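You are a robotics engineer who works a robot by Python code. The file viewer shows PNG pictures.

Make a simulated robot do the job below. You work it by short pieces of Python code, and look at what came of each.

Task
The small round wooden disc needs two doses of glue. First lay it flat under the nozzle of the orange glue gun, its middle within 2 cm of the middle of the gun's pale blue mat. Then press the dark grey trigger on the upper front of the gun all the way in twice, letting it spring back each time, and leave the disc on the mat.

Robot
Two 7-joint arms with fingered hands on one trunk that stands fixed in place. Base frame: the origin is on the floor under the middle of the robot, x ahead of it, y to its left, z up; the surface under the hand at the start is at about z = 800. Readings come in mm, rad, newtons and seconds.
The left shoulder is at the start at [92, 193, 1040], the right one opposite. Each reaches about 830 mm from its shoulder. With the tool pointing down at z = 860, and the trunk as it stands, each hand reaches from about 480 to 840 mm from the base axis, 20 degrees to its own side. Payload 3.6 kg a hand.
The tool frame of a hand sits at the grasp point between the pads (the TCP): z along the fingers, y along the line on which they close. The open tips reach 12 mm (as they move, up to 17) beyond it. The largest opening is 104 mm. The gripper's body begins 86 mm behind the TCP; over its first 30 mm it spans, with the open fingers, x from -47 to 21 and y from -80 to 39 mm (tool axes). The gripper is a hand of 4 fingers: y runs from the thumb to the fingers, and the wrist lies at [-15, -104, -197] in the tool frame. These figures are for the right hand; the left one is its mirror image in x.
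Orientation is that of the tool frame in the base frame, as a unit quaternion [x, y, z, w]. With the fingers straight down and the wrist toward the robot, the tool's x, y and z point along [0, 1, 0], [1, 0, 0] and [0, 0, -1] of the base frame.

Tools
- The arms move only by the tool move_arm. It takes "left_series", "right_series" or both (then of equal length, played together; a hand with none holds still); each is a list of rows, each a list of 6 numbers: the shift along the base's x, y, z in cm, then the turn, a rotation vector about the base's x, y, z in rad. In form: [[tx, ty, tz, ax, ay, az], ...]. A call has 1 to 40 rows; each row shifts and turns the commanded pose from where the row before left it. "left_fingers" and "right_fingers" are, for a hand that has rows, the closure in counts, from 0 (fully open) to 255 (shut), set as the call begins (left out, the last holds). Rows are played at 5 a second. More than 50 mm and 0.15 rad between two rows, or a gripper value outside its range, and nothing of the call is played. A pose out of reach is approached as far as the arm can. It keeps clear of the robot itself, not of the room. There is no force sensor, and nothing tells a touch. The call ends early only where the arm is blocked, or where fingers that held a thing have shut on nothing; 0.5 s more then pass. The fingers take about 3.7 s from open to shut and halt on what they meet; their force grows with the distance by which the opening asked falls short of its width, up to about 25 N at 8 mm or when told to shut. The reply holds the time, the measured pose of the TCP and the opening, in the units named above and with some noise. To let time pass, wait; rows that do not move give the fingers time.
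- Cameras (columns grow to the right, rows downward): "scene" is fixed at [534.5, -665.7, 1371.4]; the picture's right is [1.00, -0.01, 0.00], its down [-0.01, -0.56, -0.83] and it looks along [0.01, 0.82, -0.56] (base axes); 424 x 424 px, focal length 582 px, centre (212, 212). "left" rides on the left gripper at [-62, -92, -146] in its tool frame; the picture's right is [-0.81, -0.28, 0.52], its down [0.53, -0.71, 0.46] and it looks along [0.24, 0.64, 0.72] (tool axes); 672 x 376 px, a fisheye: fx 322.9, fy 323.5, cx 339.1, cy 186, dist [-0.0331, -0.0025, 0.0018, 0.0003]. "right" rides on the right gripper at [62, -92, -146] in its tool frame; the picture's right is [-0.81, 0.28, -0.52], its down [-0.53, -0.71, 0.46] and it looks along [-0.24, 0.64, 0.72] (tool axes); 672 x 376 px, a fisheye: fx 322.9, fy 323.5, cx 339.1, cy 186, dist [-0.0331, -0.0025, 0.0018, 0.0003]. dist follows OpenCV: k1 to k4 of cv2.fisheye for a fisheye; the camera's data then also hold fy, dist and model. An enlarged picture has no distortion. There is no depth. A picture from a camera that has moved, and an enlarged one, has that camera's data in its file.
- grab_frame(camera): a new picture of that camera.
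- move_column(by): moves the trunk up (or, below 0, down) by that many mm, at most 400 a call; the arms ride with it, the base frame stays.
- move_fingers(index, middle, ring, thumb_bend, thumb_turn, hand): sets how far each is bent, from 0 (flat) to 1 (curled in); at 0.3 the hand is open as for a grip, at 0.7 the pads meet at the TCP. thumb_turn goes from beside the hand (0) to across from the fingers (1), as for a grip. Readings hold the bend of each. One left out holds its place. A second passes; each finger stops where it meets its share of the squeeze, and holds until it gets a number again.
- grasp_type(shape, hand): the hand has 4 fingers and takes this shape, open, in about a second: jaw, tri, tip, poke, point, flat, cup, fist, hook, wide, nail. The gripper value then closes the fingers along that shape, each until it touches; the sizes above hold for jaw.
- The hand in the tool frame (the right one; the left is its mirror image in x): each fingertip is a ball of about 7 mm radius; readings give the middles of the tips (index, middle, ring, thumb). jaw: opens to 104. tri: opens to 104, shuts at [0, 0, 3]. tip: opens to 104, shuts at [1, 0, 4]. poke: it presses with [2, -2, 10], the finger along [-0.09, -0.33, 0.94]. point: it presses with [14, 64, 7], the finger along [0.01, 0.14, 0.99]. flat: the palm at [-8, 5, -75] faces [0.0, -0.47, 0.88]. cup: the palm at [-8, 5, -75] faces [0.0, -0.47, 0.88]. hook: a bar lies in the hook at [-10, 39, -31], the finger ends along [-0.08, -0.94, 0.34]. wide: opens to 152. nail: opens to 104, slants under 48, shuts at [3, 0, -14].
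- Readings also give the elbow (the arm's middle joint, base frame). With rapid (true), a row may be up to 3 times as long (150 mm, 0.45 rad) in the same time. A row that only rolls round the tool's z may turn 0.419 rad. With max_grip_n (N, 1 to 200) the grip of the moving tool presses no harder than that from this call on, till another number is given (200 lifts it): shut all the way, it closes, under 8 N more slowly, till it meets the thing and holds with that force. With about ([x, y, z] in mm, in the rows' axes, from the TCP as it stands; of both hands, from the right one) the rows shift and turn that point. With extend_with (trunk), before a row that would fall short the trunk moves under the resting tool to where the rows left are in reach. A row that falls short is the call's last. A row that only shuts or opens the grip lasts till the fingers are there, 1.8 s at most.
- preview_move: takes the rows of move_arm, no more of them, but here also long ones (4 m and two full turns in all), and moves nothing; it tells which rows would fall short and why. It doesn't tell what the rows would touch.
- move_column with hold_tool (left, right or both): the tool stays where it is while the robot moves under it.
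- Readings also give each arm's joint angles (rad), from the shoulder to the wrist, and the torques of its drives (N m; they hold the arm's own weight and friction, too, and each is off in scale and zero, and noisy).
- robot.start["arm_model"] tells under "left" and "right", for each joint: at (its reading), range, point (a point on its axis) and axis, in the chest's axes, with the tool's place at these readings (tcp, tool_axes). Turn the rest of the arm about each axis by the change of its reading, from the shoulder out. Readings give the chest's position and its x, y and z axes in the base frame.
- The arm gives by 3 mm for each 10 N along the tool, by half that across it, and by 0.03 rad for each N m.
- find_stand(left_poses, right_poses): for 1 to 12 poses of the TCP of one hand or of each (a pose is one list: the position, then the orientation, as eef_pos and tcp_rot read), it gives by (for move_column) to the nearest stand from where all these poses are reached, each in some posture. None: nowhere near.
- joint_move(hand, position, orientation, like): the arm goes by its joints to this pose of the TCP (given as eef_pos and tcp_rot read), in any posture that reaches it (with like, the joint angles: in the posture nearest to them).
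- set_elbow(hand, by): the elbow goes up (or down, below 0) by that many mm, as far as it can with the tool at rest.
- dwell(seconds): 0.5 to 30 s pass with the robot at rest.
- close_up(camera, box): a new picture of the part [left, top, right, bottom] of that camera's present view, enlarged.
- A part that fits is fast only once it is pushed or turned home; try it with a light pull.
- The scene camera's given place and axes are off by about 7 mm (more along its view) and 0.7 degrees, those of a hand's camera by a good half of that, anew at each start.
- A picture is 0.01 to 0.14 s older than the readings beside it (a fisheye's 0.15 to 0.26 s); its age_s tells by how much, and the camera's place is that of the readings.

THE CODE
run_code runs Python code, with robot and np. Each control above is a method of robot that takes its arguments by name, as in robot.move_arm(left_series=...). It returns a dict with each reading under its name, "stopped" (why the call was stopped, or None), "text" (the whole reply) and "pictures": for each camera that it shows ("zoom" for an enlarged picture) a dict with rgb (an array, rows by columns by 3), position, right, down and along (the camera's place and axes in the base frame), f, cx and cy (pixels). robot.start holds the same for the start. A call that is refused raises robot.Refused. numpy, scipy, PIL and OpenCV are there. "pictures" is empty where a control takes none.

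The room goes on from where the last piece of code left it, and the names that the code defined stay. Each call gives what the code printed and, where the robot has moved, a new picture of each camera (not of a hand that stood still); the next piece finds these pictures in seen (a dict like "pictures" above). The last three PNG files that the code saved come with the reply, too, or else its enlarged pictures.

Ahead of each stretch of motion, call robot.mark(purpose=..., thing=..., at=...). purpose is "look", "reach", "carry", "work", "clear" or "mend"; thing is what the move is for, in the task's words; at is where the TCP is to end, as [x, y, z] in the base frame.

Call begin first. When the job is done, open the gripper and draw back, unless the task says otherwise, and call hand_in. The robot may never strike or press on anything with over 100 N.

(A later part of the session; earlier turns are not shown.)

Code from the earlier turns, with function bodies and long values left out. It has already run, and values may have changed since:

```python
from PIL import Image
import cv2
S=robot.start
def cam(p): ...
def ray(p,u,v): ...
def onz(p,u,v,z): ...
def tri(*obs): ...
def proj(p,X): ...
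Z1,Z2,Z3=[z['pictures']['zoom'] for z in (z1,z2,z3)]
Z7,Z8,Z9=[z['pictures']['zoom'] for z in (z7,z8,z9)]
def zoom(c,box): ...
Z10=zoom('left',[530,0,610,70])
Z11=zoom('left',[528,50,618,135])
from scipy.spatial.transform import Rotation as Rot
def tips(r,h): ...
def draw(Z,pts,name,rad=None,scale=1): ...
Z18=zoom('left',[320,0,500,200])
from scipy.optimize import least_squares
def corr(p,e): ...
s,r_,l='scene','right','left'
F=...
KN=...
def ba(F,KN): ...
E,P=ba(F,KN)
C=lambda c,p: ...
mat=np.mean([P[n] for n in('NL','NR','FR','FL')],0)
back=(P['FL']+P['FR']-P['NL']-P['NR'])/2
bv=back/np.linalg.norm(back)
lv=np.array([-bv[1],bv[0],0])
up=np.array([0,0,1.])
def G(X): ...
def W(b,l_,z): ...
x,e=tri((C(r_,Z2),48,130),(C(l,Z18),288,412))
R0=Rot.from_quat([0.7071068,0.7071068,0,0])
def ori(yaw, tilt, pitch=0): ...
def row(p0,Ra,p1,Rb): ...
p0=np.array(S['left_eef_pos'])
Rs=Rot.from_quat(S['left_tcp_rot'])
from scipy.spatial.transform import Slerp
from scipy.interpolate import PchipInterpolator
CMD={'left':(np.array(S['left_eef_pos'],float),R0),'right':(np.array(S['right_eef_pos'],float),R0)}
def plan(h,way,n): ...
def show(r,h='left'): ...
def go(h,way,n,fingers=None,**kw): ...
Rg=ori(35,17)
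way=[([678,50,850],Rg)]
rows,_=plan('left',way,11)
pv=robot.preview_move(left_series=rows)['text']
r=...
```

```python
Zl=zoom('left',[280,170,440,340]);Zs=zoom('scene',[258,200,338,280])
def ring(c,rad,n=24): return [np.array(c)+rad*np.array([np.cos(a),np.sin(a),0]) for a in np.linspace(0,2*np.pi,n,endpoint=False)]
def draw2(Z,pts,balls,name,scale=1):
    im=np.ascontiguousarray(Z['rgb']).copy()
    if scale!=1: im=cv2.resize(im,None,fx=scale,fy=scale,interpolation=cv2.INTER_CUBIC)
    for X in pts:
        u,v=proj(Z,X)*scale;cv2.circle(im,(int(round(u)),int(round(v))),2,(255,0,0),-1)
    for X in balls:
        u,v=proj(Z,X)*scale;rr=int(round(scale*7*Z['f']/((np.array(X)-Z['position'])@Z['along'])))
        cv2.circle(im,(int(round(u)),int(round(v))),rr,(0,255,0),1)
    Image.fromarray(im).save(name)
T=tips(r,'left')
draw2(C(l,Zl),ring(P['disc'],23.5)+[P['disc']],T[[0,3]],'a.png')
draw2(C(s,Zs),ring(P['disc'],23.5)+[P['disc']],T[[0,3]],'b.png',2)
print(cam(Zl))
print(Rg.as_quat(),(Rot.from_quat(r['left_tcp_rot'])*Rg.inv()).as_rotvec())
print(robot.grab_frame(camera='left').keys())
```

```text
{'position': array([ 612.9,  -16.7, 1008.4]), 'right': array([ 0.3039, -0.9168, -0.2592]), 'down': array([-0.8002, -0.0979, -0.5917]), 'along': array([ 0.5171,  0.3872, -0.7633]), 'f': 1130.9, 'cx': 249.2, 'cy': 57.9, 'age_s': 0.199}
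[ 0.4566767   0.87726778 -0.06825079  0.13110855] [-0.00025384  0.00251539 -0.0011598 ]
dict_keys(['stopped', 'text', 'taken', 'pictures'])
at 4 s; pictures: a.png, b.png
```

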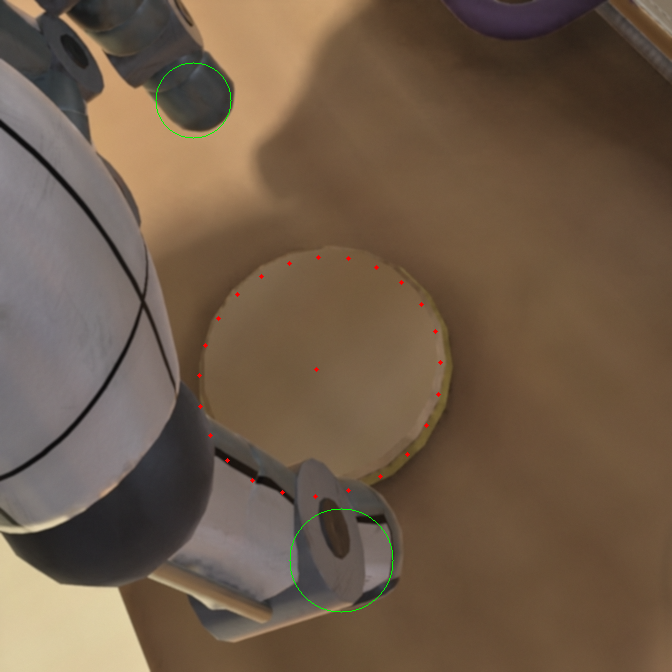

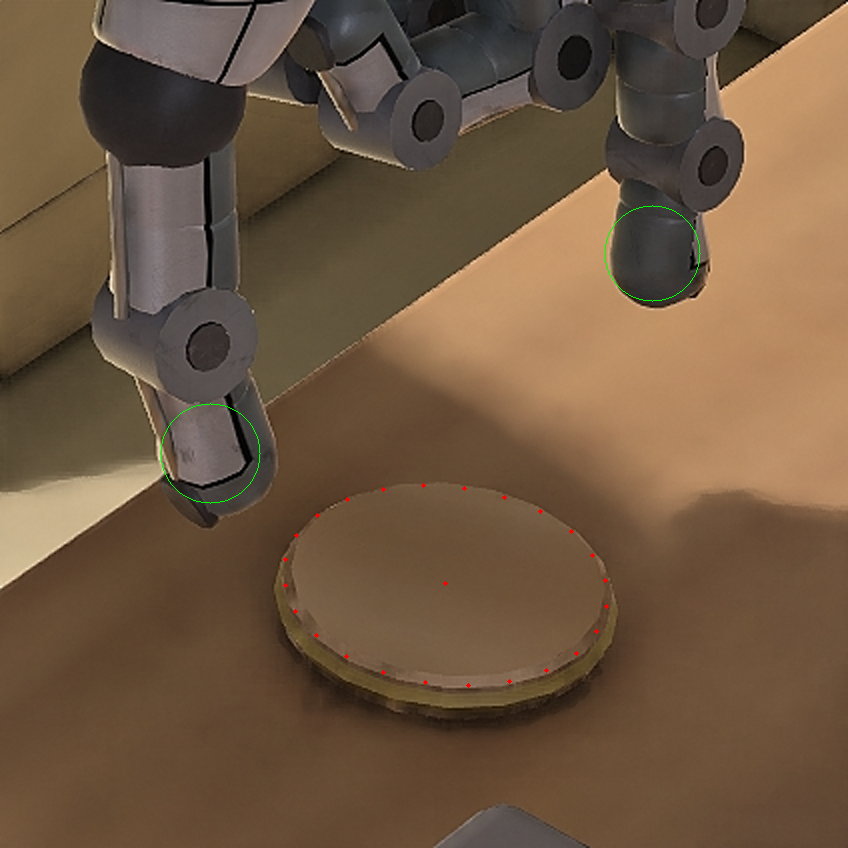

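```python
CAMOFF={h:Rot.from_quat(S[h+'_tcp_rot']).inv().apply(S['pictures'][h]['position']-np.array(S[h+'_eef_pos'])) for h in(l,r_)}
def Bm(p):return np.array([p['right'],p['down'],p['along']]).T
CAMROT={h:Rot.from_quat(S[h+'_tcp_rot']).inv()*Rot.from_matrix(Bm(S['pictures'][h])) for h in(l,r_)}
def tcp_from(p,h='left'):
    R=Rot.from_matrix(Bm(p))*CAMROT[h].inv();return p['position']-R.apply(CAMOFF[h]),R
print(CAMOFF,tcp_from(Zl)[0],tcp_from(robot.grab_frame(camera='left')['pictures']['left'])[0])
pn,Rn=tcp_from(Zl);T=Rn.apply(np.array(r['left_fingertips']))+pn
F['disc'].append((l,Zl,319,360))
KN+= [(s,Zs,110,232,T[3]),(s,Zs,330,128.5,T[0]),(l,Zl,198,95,T[0])]
E,P=ba(F,KN)
mat=np.mean([P[n] for n in('NL','NR','FR','FL')],0);print('mat',mat)
```

```text
{'left': array([ -61.9,  -91.7, -146.6]), 'right': array([  62.78616945,  -91.9       , -146.37819826])} [679.02302507  49.36683636 850.30199657] [679.02302507  49.36683636 850.30199657]
cost 12.025623702668376
[[ 1.8242 -3.9087  2.3548  0.0019 -0.0005  0.0057]
 [-3.0202  0.8452 -4.0798  0.004  -0.0036 -0.0033]
 [ 0.8522  0.1042 -0.921   0.0027  0.0003  0.0059]]
NL [ 620.6 -102.6  807.4] [0.7 0.7 1. ]
NR [ 556.2 -166.6  807.4] [0.7 0.7 1. ]
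FR [ 626.7 -237.2  807.5] [0.8 0.7 1. ]
FL [ 690.9 -173.6  807.5] [0.8 0.8 1. ]
noz [ 616.4 -163.2  833. ] [0.7 0.6 1. ]
lamp [ 710.1 -197.2  807.5] [0.9 0.7 1.2]
lamp2 [ 723.9 -210.9  807.2] [1.3 0.8 1.5]
0 [ 652.9 -258.6  808.4] [1.2 0.9 1.5]
screw [ 633.  -202.8  887.5] [0.8 0.7 1. ]
screw2 [ 675.4 -245.6  969.5] [1.  0.7 1. ]
screw3 [ 712.6 -282.4  868.8] [1.1 0.8 1.2]
disc [682.6  48.6 805.6] [0.6 0.7 1.1]
seam [660.7  59.2 802.9] [1.1 0.8 1.5]
120 [804.3 -39.5 894.9] [1.5 1.1 1.4]
disp [872.8 -49.7 889.8] [1.9 0.8 1.4]
stem [ 644.  -190.1  916.7] [1.1 0.7 1.1]
stick [ 706.8 -255.8 1024.6] [1.4 1.1 1.2]
mat [ 623.58122651 -170.00819754  807.45268425]
at 4 s; pictures: none, as the robot has not moved
```

```python
mid=Rg.apply([-0.5,-1,3.2]);tgt=np.array([P['disc'][0],P['disc'][1],806.6])-mid-np.array([0.5,-0.3,0])
print(tgt)
robot.mark(purpose='reach',thing='small round wooden disc',at=[float(x) for x in tgt])
r=go('left',[(tgt,Rg)],6,fingers=104)
Zl=zoom('left',[270,160,420,330]);Zs=zoom('scene',[263,215,335,287])
pn,Rn=tcp_from(Zl);T=Rn.apply(np.array(r['left_fingertips']))+pn;print(pn,T)
draw2(C(l,Zl),ring(P['disc'],23.5)+[P['disc']],T[[0,3]],'a.png')
draw2(C(s,Zs),ring(P['disc'],23.5)+[P['disc']],T[[0,3]],'b.png',2)
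```

```text
[682.06096208  50.66873667 809.51398937]
t 5.3 stopped None
  eef_pos [682.7, 49.3, 811.9]
  tcp_rot [0.457, 0.877, -0.069, 0.13]
  grip_width 60.6
  bend [0.46, 0.93, 0.95, 0.47, 1.0]
  fingertips [[-0.5, 37.0, 3.3], [8.8, -2.9, -46.2], [24.3, -7.4, -54.5], [0.3, -38.7, 3.3]]
  joint angles [1.869, 0.36, -1.223, 1.456, 0.576, -1.51, 1.681]
  joint torques [14.72, 0.45, 5.63, 1.16, -0.54, 0.11, -0.26]
  elbow [381.5, 273.8, 953.0]
  tips [[713.9, 69.3, 808.8], [667.9, 65.6, 853.5], [654.3, 77.2, 857.0], [651.4, 26.6, 808.7]] chest [75.7, -0.1, 1052.6]
[682.47543639  49.28081496 811.69682874] [[713.69572466  69.1843109  808.64978922]
 [667.60861058  65.69582767 853.28787163]
 [654.0789711   77.30693764 856.68212864]
 [651.06548344  26.65715762 808.49448835]]
at 5 s; pictures: scene, left, a.png, b.png
```

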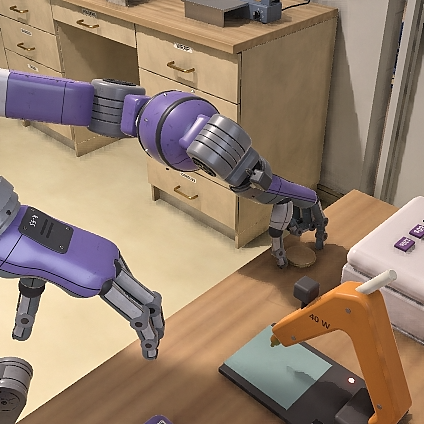

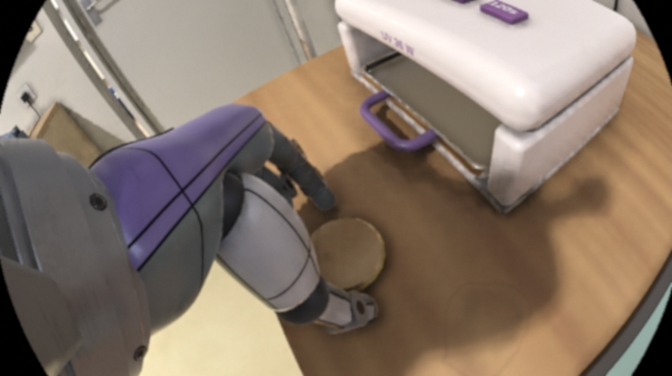

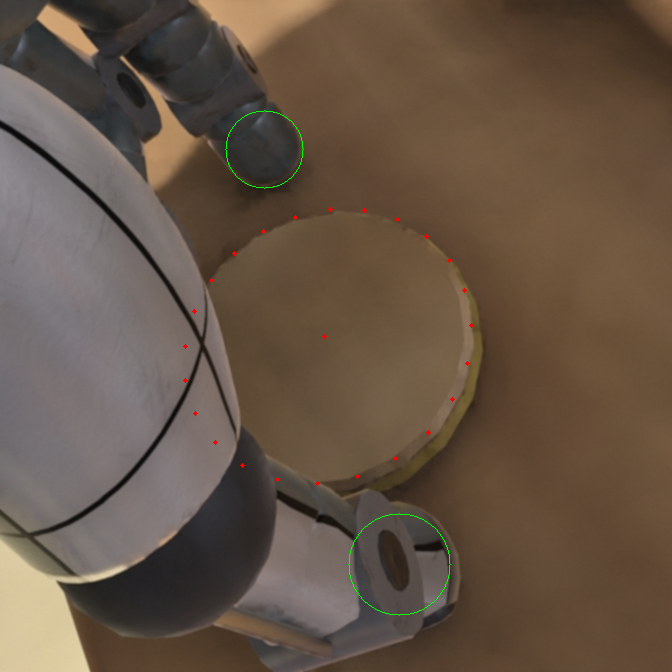

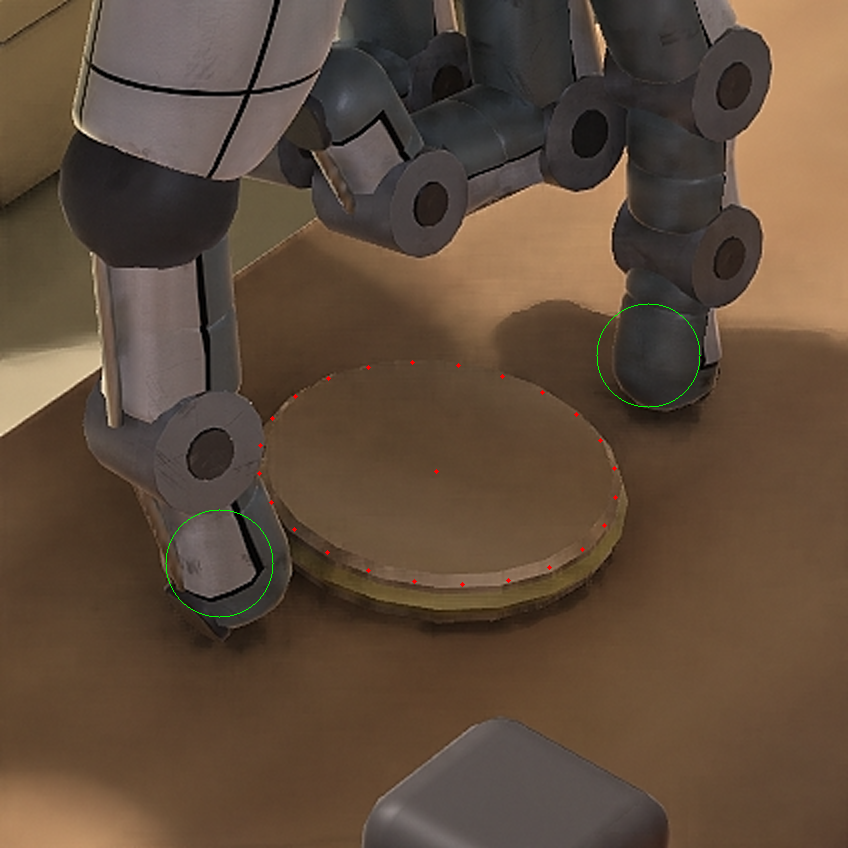

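```python
r=robot.move_arm(left_series=[[0,0,0.05,0,0,0],[0,0,0,0,0,0]],left_fingers=255,max_grip_n=6)
CMD['left']=(CMD['left'][0]+[0,0,0.5],CMD['left'][1])
show(r)
Zl=zoom('left',[270,160,420,330]);Zs=zoom('scene',[263,215,335,287])
pn,Rn=tcp_from(Zl);T=Rn.apply(np.array(r['left_fingertips']))+pn;print(pn,T)
draw2(C(l,Zl),ring(P['disc'],23.5)+[P['disc']],T[[0,3]],'a.png')
draw2(C(s,Zs),ring(P['disc'],23.5)+[P['disc']],T[[0,3]],'b.png',2)
```

```text
t 7.2 stopped None
  eef_pos [680.7, 49.2, 812.8]
  tcp_rot [0.457, 0.877, -0.068, 0.131]
  grip_width 41.3
  bend [0.55, 0.97, 0.99, 0.53, 1.0]
  fingertips [[-0.1, 25.2, 5.0], [8.9, -2.9, -53.6], [25.1, -6.1, -61.3], [-0.8, -31.7, 3.2]]
  joint angles [1.868, 0.361, -1.223, 1.463, 0.574, -1.513, 1.682]
  joint torques [15.23, 0.72, 5.4, 1.53, -0.75, -0.07, -0.19]
  elbow [381.5, 273.8, 953.0]
  tips [[702.2, 62.4, 808.1], [664.5, 67.3, 861.5], [651.7, 80.0, 864.1], [655.7, 29.6, 810.0]] chest [75.7, -0.2, 1052.6]
[680.91216682  49.33859746 812.28600436] [[702.5200391   62.416119   807.58193317]
 [664.68218021  67.50653851 860.938789  ]
 [651.94250422  80.265499   863.56168486]
 [655.82858142  29.89001939 809.39869511]]
at 7 s; pictures: scene, left, a.png, b.png
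```

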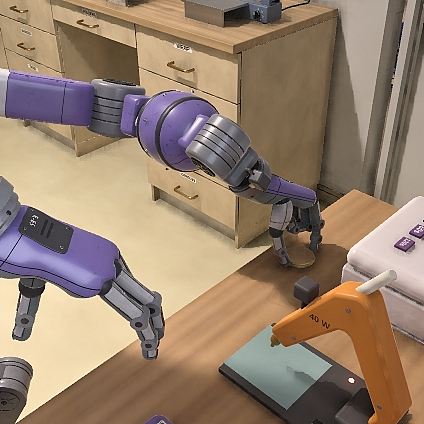

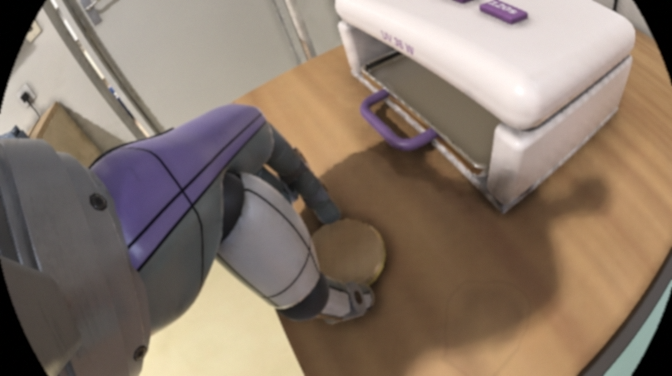

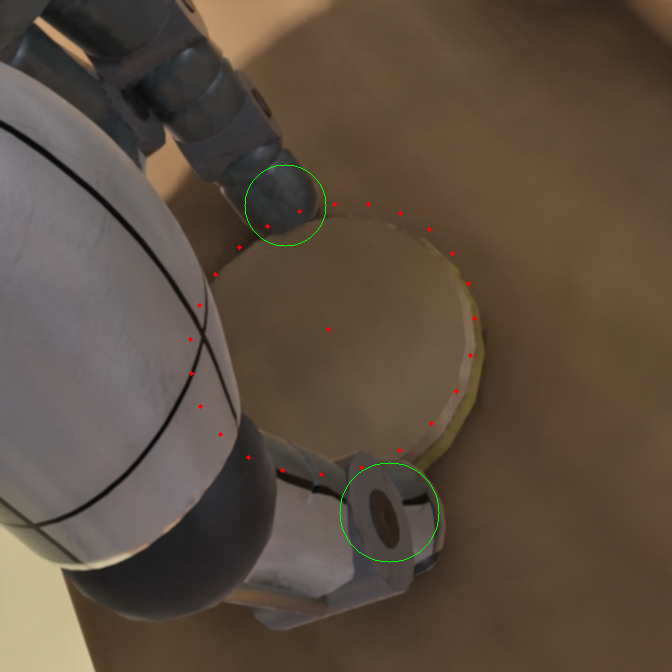

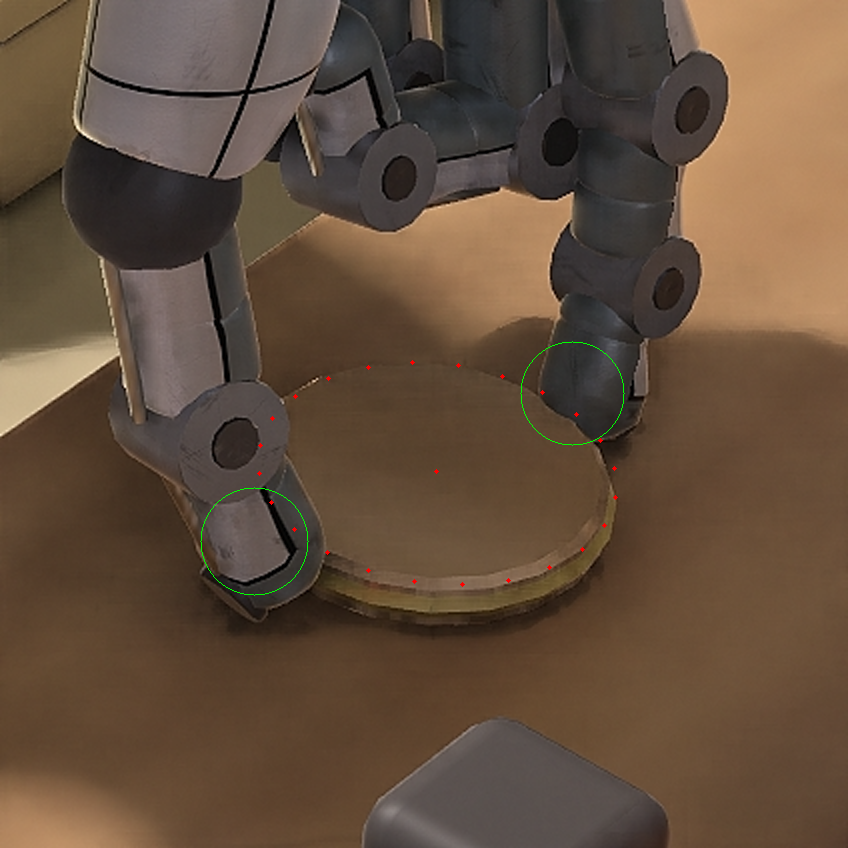

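```python
tgt=CMD['left'][0]+[0,0,24]
robot.mark(purpose='carry',thing='small round wooden disc',at=[622,-166,820])
r=go('left',[(tgt,Rg)],5)
Zl=zoom('left',[270,160,420,330]);Zs=zoom('scene',[263,205,335,277]);Zr=zoom('right',[120,0,200,60])
pn,Rn=tcp_from(Zl);T=Rn.apply(np.array(r['left_fingertips']))+pn;print(pn,T)
draw2(C(l,Zl),[],T[[0,3]],'a.png')
draw2(C(s,Zs),[],T[[0,3]],'b.png',2)
draw2(C(r_,Zr),[],T[[0,3]],'c.png')
```

```text
t 8.7 stopped None
  eef_pos [681.2, 50.0, 835.1]
  tcp_rot [0.457, 0.877, -0.068, 0.131]
  grip_width 35.2
  bend [0.58, 0.98, 0.99, 0.55, 1.0]
  fingertips [[-0.6, 22.4, 4.9], [8.6, -3.2, -55.3], [24.7, -6.1, -60.6], [0.5, -27.9, 2.9]]
  joint angles [1.901, 0.356, -1.197, 1.468, 0.597, -1.552, 1.66]
  joint torques [17.34, 0.51, 6.75, 1.76, -0.87, 0.21, -0.14]
  elbow [383.7, 270.2, 962.2]
  tips [[700.7, 61.2, 830.6], [664.6, 68.1, 885.5], [652.5, 80.4, 885.8], [658.5, 33.7, 832.2]] chest [75.9, -0.1, 1052.6]
[682.115821    49.07104452 835.15914335] [[701.66855723  60.19736786 830.68416457]
 [665.52143579  67.23151661 885.52891238]
 [653.47778303  79.50060113 885.88945841]
 [659.40773867  32.86531388 832.19480681]]
at 9 s; pictures: scene, left, a.png, b.png, c.png
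```

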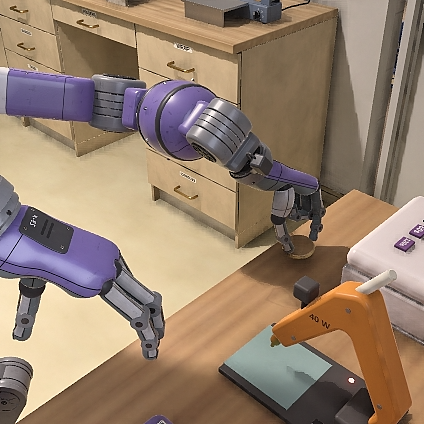

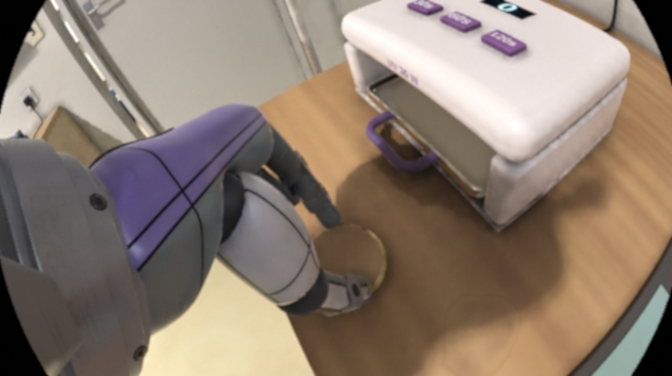

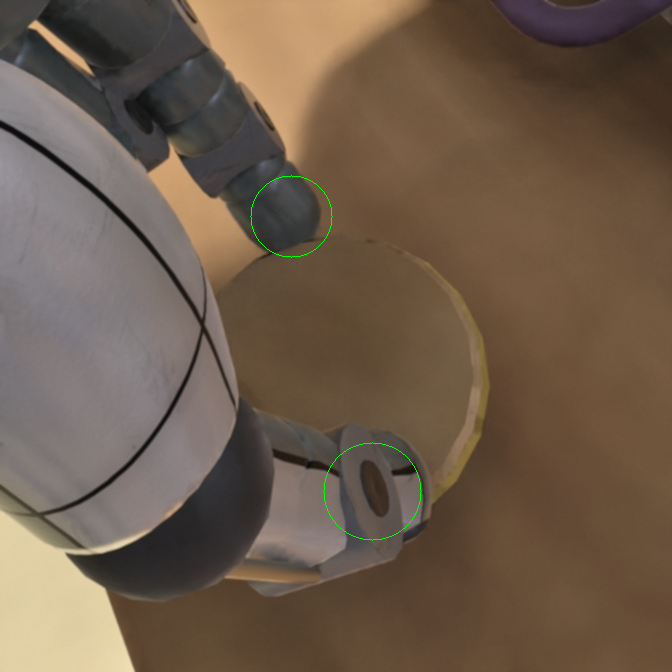

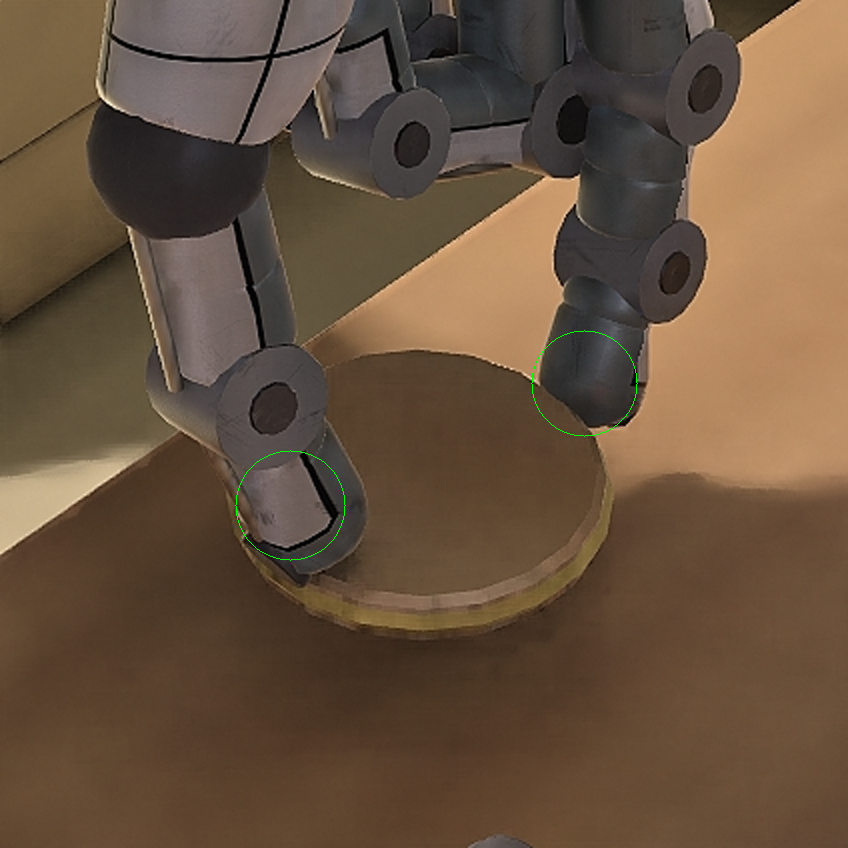

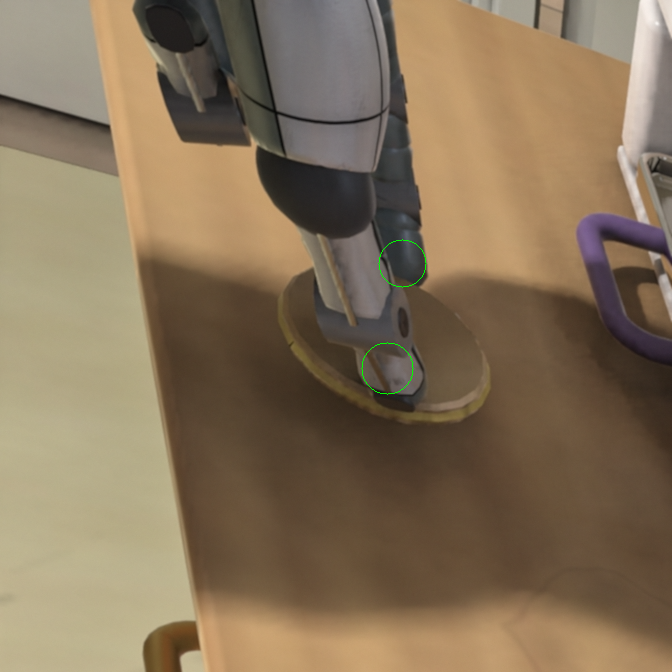

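```python
g=robot.grab_frame(camera='scene');print(g['text'],g['taken'])
Zl2=zoom('left',[270,160,420,330]);Zs2=zoom('scene',[263,205,335,277]);Zr2=zoom('right',[120,0,200,60])
def fitdisc(obs,c0,rad=23.4):
    def res(x):
        c=x[:3];n=np.array([x[3],x[4],1]);n=n/np.linalg.norm(n);o=[]
        for Z,pts in obs:
            for u,v in pts:
                a,d=ray(Z,u,v);X=a+d*((c-a)@n)/(d@n);o.append(np.linalg.norm(X-c)-x[5])
        return o
    so=least_squares(res,np.r_[c0,0,0,rad]);return so.x.round(3),np.abs(so.fun).max()
print(fitdisc([(C(s,Zs),np.array([(420,351),(340,365),(520,374),(600,470),(570,545),(500,584),(420,594),(350,583)])/2),(C(l,Zl),[(240,278),(320,241),(400,252),(455,305),(472,370),(455,440)]),(C(r_,Zr),[(289,305),(302,275),(330,365),(450,403),(480,368),(455,312)])],[680,47,825]))
draw2(C(l,Zl2),[],T[[0,3]],'a.png')
draw2(C(s,Zs2),[],T[[0,3]],'b.png',2)
draw2(C(r_,Zr2),[],T[[0,3]],'c.png')
```

```text
taken 
(array([678.45 ,  46.692, 826.451,  -0.094,  -0.133,  22.367]), np.float64(0.895964360297004))
at 9 s; pictures: a.png, b.png, c.png
```

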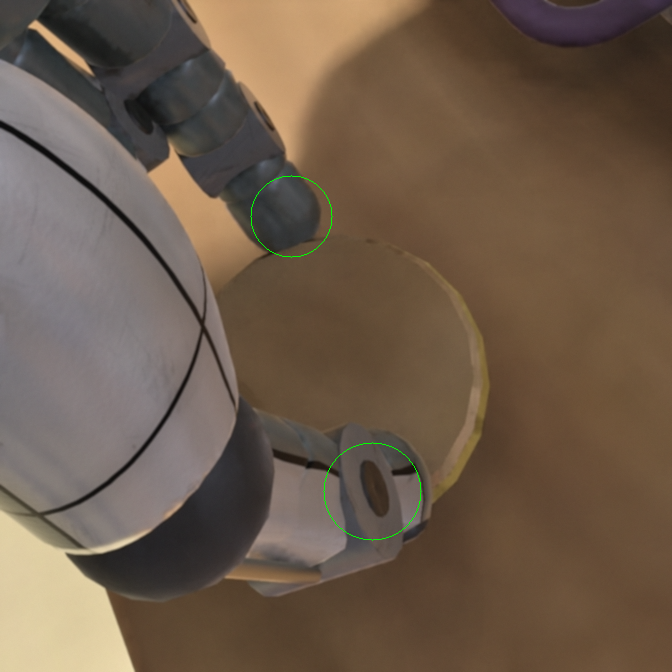

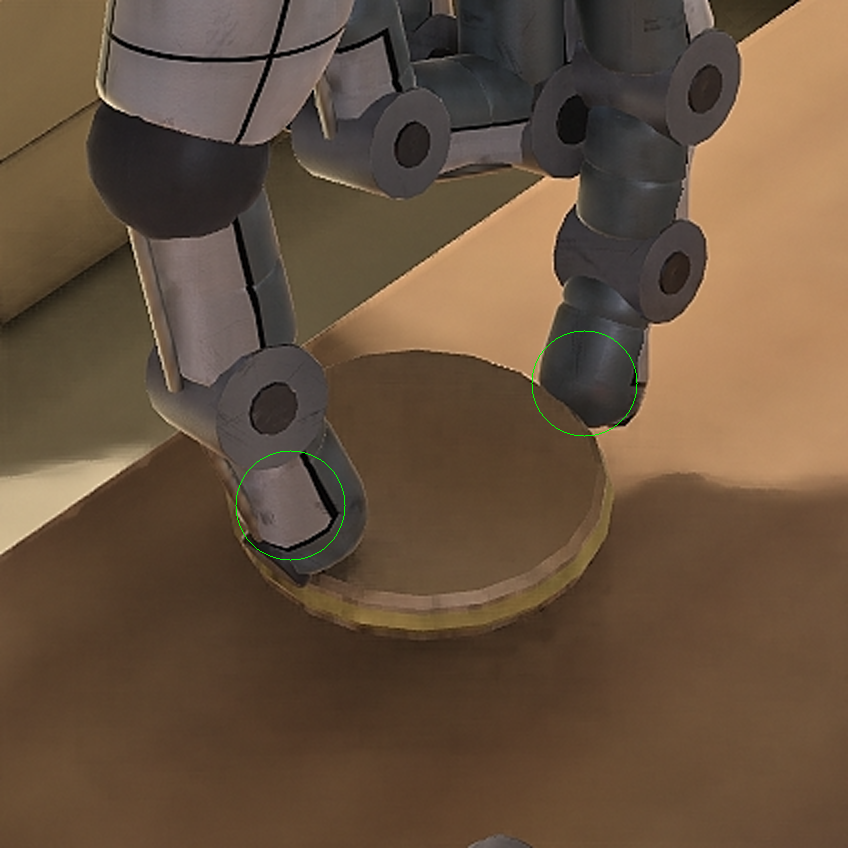

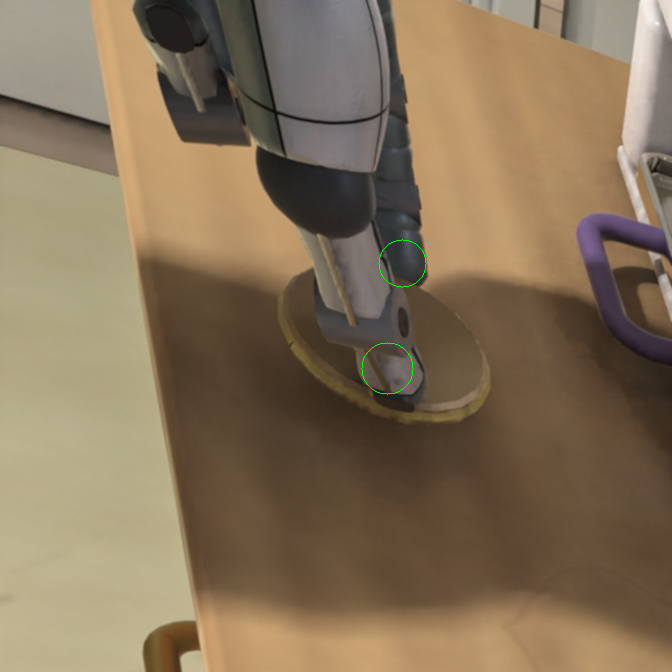

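```python
A1=zoom('left',[325,250,395,320]);B1=zoom('scene',[278,232,318,272])
r=robot.dwell(seconds=0.5);show(r)
A2=zoom('left',[325,250,395,320]);B2=zoom('scene',[278,232,318,272]);C2=zoom('right',[145,12,185,48])
Image.fromarray(np.hstack([A1['rgb'],A2['rgb']])).save('a.png')
Image.fromarray(np.hstack([B1['rgb'],B2['rgb']])).resize((1696,848),Image.BICUBIC).save('b.png')
Image.fromarray(C2['rgb']).save('c.png')
```

```text
t 9.2 stopped None
  eef_pos [681.2, 50.2, 834.9]
  tcp_rot [0.457, 0.877, -0.068, 0.131]
  grip_width 35.7
  bend [0.58, 0.98, 0.99, 0.55, 1.0]
  fingertips [[-0.6, 22.4, 4.9], [8.6, -3.2, -55.3], [24.7, -6.1, -60.6], [0.5, -27.9, 2.9]]
  joint angles [1.901, 0.356, -1.197, 1.468, 0.597, -1.552, 1.66]
  joint torques [17.06, 0.41, 6.74, 1.69, -0.94, 0.28, -0.13]
  elbow [383.7, 270.2, 962.2]
  tips [[700.7, 61.4, 830.4], [664.6, 68.3, 885.3], [652.5, 80.6, 885.6], [658.5, 33.9, 832.0]] chest [76.0, -0.1, 1052.6]
at 9 s; pictures: scene, a.png, b.png, c.png
```

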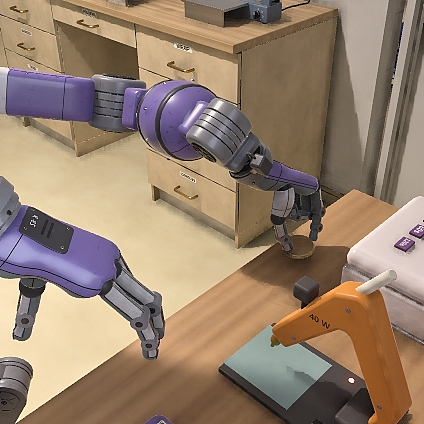

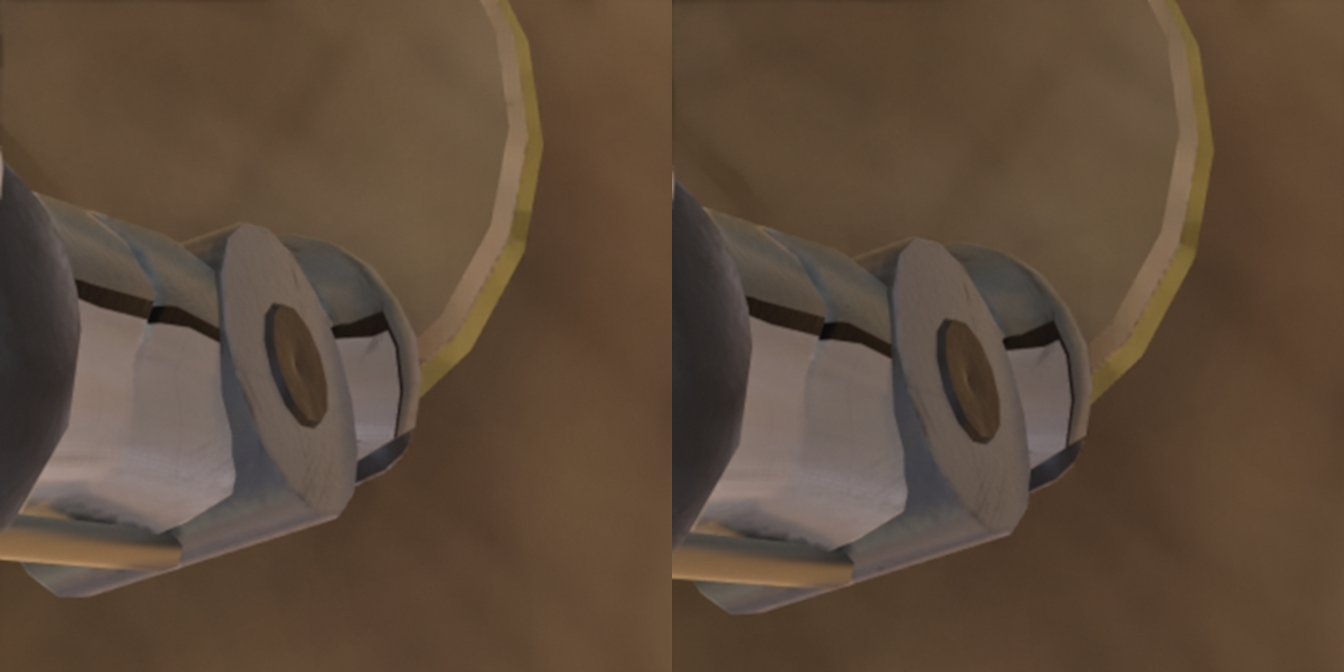

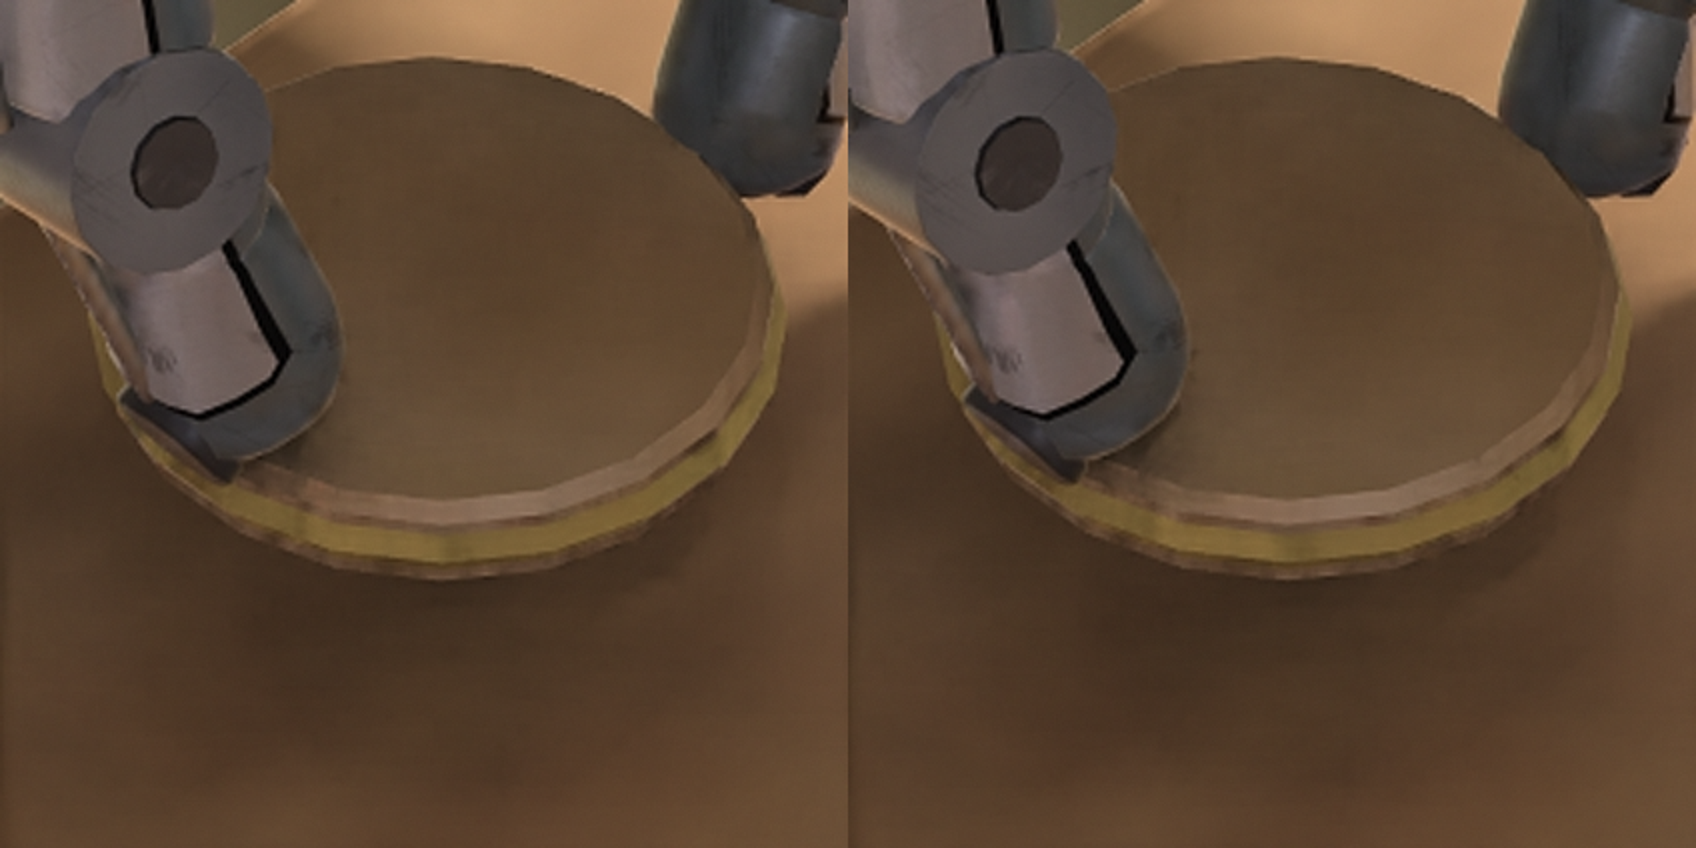

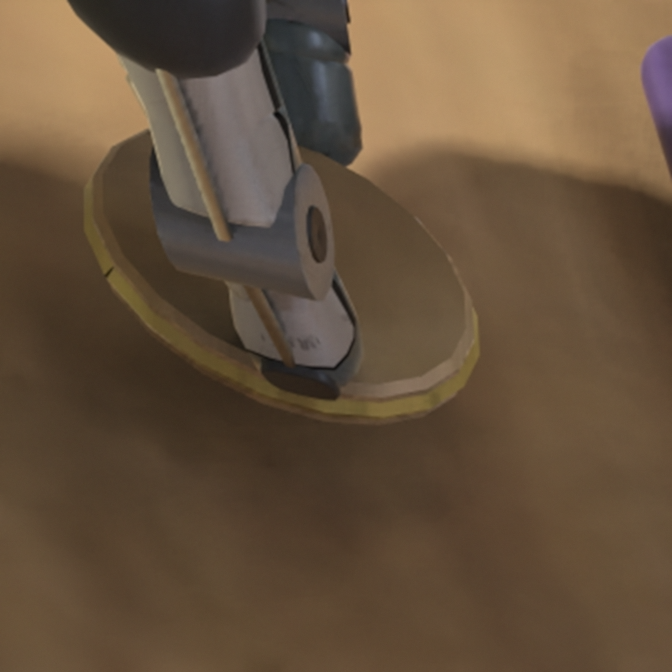

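```python
pn=np.array([681.5,49.8,835.0])
d_t=Rn.inv().apply(np.array([678.45,46.7,826.45])-pn);n_t=Rn.inv().apply([-0.094,-0.133,1]);print(d_t)
Rp=Rot.from_rotvec(np.radians(-7)*bv)*ori(45,20)
print('disc normal',Rp.apply(n_t),'index',Rp.apply(np.array([-0.6,22.4,4.9])-d_t))
Rm=Slerp([0,1],Rot.concatenate([Rg,Rp]))(0.75)
way=[(W(-78,55,823)-Rm.apply(d_t),Rm),(W(-48,0,821.5)-Rp.apply(d_t),Rp)]
print(way[0][0],way[1][0])
rows,_=plan('left',way+[(W(-4,0,814.5)-Rp.apply(d_t),Rp)],16)
pv=robot.preview_move(left_series=rows)['text'];print(pv)
assert abs(Rp.apply(n_t)[:2]).max()<0.05
if 'every row is in reach' in pv:
    robot.mark(purpose='carry',thing='small round wooden disc',at=[float(x) for x in W(-4,0,814.5)-Rp.apply(d_t)])
    r=go('left',way,15)
    Zl=zoom('left',[270,130,500,360]);Zs=zoom('scene',[205,280,315,390]);Zr=zoom('right',[175,60,285,170])
```

```text
[ 1.72292923 -4.28681333  8.40652998]
disc normal [-0.01755682 -0.02236521  1.01277666] index [19.77827931 18.38605793  0.80641154]
[610.53563547 -71.65261294 831.07880618] [ 592.59790586 -131.33741343  829.4035947 ]
every row is in reach
left fingertips at the last pose, as now bent (base frame): [[639.0, -149.0, 817.0], [606.0, -142.0, 872.0], [592.0, -132.0, 872.0], [604.0, -184.0, 824.0]]
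t 12.6 stopped None
  eef_pos [591.4, -133.3, 829.6]
  tcp_rot [0.366, 0.912, -0.123, 0.138]
  grip_width 35.7
  bend [0.58, 0.98, 0.99, 0.55, 1.0]
  fingertips [[-0.6, 22.4, 4.9], [8.6, -3.2, -55.3], [24.7, -6.1, -60.6], [0.5, -27.9, 2.9]]
  joint angles [1.946, -0.077, -1.319, 1.363, 0.635, -1.792, 2.164]
  joint torques [15.53, -1.13, 6.45, 1.78, -0.87, -0.01, -0.19]
  elbow [392.9, 143.8, 970.4]
  tips [[608.3, -119.6, 822.5], [574.2, -112.1, 878.6], [560.2, -102.2, 878.4], [571.9, -153.5, 830.2]] chest [76.2, -0.1, 1051.9]
at 13 s; pictures: scene, left, 060_zoom.png, 061_zoom.png, 062_zoom.png
```

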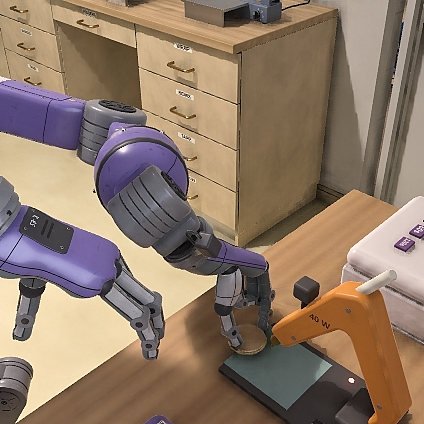

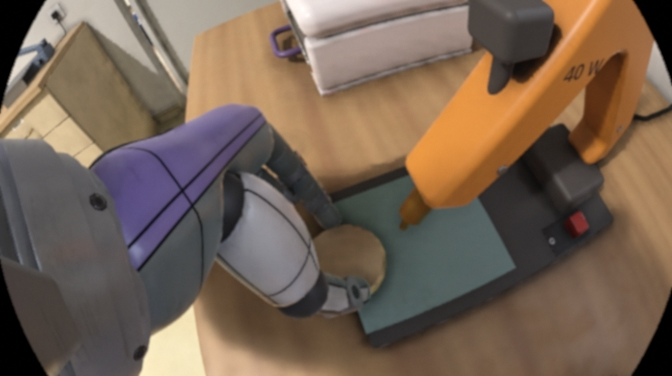

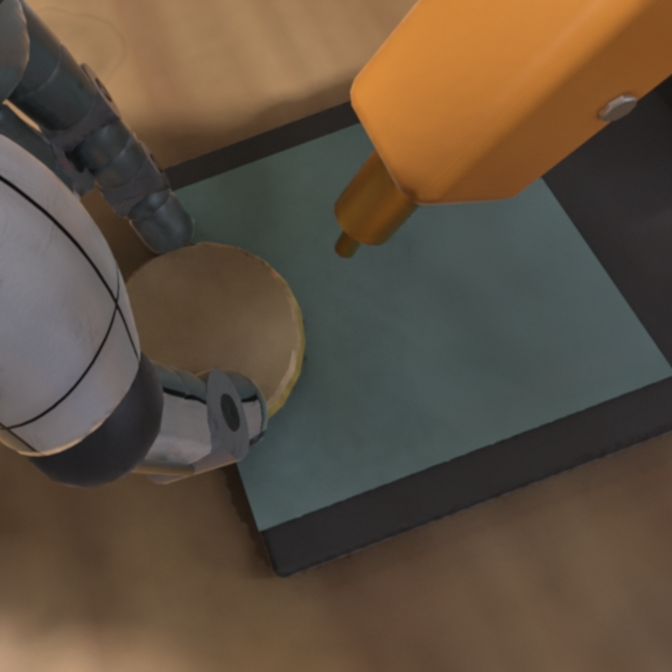

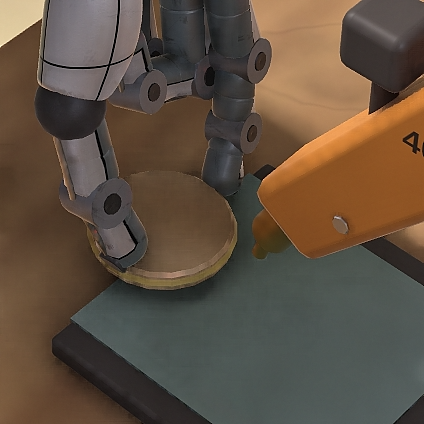

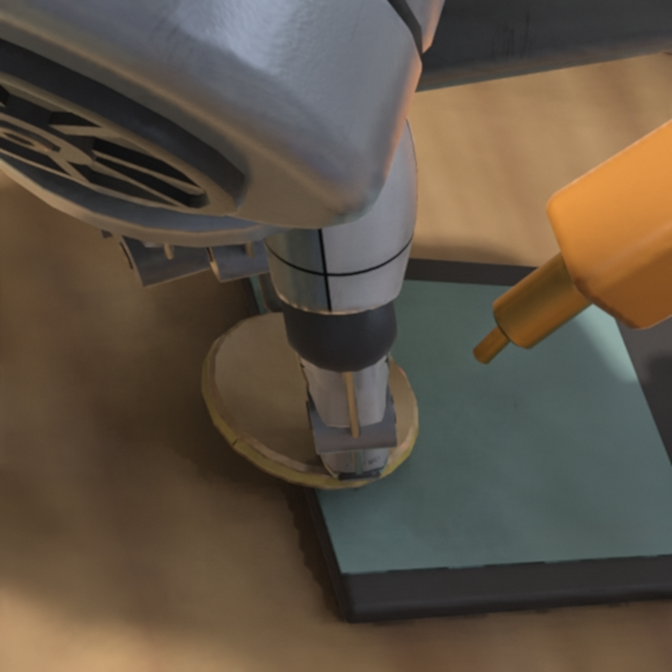

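```python
pn,Rn=tcp_from(Zl);print(pn,CMD['left'][0])
for n in('NR','noz','screw'):print(n,proj(C(l,Zl),P[n]))
x,e=fitdisc([(C(s,Zs),[(165,170),(200,177),(228,205),(231,235),(205,262),(165,272),(130,175)]),(C(l,Zl),[(145,264),(205,245),(260,262),(293,305),(294,360)]),(C(r_,Zr),[(216,365),(228,332),(265,316),(232,412),(290,456),(408,420),(400,378)])],[590,-135,822])
print(x,e,G(x[:3]))
Zt=zoom('left',[450,0,570,110])
print(cam(Zt))
Zw=zoom('scene',[150,200,350,400])
```

```text
[ 591.7805359  -133.12350151  830.39111192] [ 592.59790586 -131.33741343  829.4035947 ]
NR [263.87997967 525.91774866]
noz [346.94748779 247.60063524]
screw [617.91669478 108.02425486]
[ 587.861 -137.468  821.944    0.01    -0.033   22.343] 0.6371391493230973 [-48.3  -2.4 821.9]
{'position': array([ 546.3, -189.1,  999.3]), 'right': array([ 0.4549, -0.8742, -0.1702]), 'down': array([-0.795 , -0.3124, -0.5199]), 'along': array([ 0.4013,  0.3718, -0.8371]), 'f': 941.8, 'cx': -346.0, 'cy': 863.3, 'age_s': 0.2}
at 13 s; pictures: 064_zoom.png, 065_zoom.png
```

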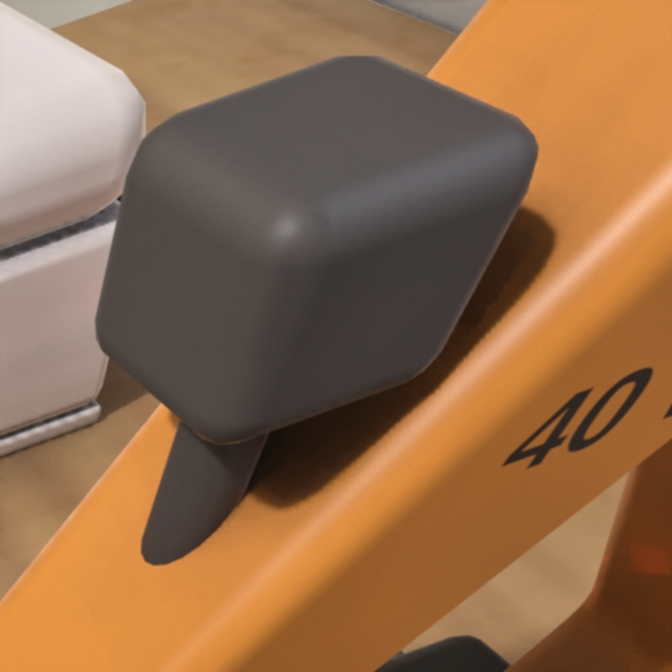

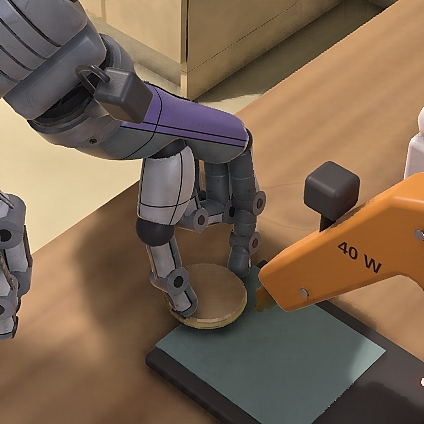

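```python
def onplane(Z,u,v,p,n):
    a,d=ray(Z,u,v);return a+d*((p-a)@n)/(d@n)
ex=Rn.apply([1,0,0])
for nm,Z,u,v,xt in(('midDIP',Zs,151,92,1),('midPIP',Zs,208,76,1),('palm',Zw,215,137,-22),('palm2',Zw,175,120,-24),('knuckle',Zw,240,140,-18)):
    X=onplane(C(s,Z),u,v,pn+xt*ex,ex);print(nm,Rn.inv().apply(X-pn).round(1),G(X),'final',G(X)+[43,2,-7.5])
for nm,u,v in(('tip front',252,400),('thick front',286,322),('thick top',397,238),('barrel',400,225)):
    print(nm,G(onplane(C(r_,Z9),u,v,mat+(2 if 'thick' in nm else 0)*lv,lv)))
print('trig top',tri((C(s,Z7),233,78),(C(r_,Z8),402,288),(C(l,Z10),318,97),(C(l,Zt),335,122)))
```

```text
midDIP [  1.   -2.6 -37.1] [-62.4   5.  865. ] final [-19.4   7.  857.5]
midPIP [  1.   25.  -30.7] [-60.2  31.7 855.6] final [-17.2  33.7 848.1]
palm [-22.   -1.6 -93.2] [-60.1  13.4 924.9] final [-17.1  15.4 917.4]
palm2 [ -24.   -32.3 -115.5] [-65.9 -14.5 950.1] final [-22.9 -12.5 942.6]
knuckle [-18.   22.8 -81.1] [-59.8  36.1 909.4] final [-16.8  38.1 901.9]
tip front [-12.2   0.  834.1]
thick front [-11.2   2.  850. ]
thick top [ -0.5   2.  869.7]
barrel [ -2.5  -0.  874.6]
trig top (array([ 643.6, -191.5,  958.6]), [0.3, 0.6, 0.9, 1.6])
at 13 s; pictures: none, as the robot has not moved
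```

```python
c0=CMD['left'][0].copy()
way=[(c0+36*bv+1.2*lv-2.5*up,Rp),(c0+42*bv+1.5*lv-7.3*up,Rp)]
robot.mark(purpose='carry',thing='small round wooden disc',at=[float(x) for x in way[-1][0]])
r=go('left',way,8)
Zl=zoom('left',[270,130,500,360]);Zs=zoom('scene',[215,300,335,420]);Zr=zoom('right',[195,70,300,170])
print(tcp_from(Zl)[0],CMD['left'][0])
```

```text
t 14.7 stopped None
  eef_pos [622.0, -160.5, 824.8]
  tcp_rot [0.366, 0.912, -0.122, 0.139]
  grip_width 35.5
  bend [0.58, 0.97, 0.99, 0.55, 1.0]
  fingertips [[-0.6, 22.4, 4.9], [9.2, -3.8, -54.1], [24.7, -6.1, -60.6], [-0.8, -27.4, 3.4]]
  joint angles [2.08, -0.195, -1.487, 1.07, 0.805, -1.588, 2.164]
  joint torques [15.12, -0.75, 5.22, 0.91, -0.63, 0.05, -0.11]
  elbow [390.2, 104.0, 1008.8]
  tips [[638.9, -146.7, 817.7], [604.1, -139.8, 872.5], [590.6, -129.5, 873.5], [603.9, -181.4, 825.2]] chest [75.8, 0.0, 1052.3]
[ 623.255443   -163.05094389  824.11034132] [ 623.26953104 -160.06894529  822.1035947 ]
at 15 s; pictures: scene, left, 067_zoom.png, 068_zoom.png, 069_zoom.png
```

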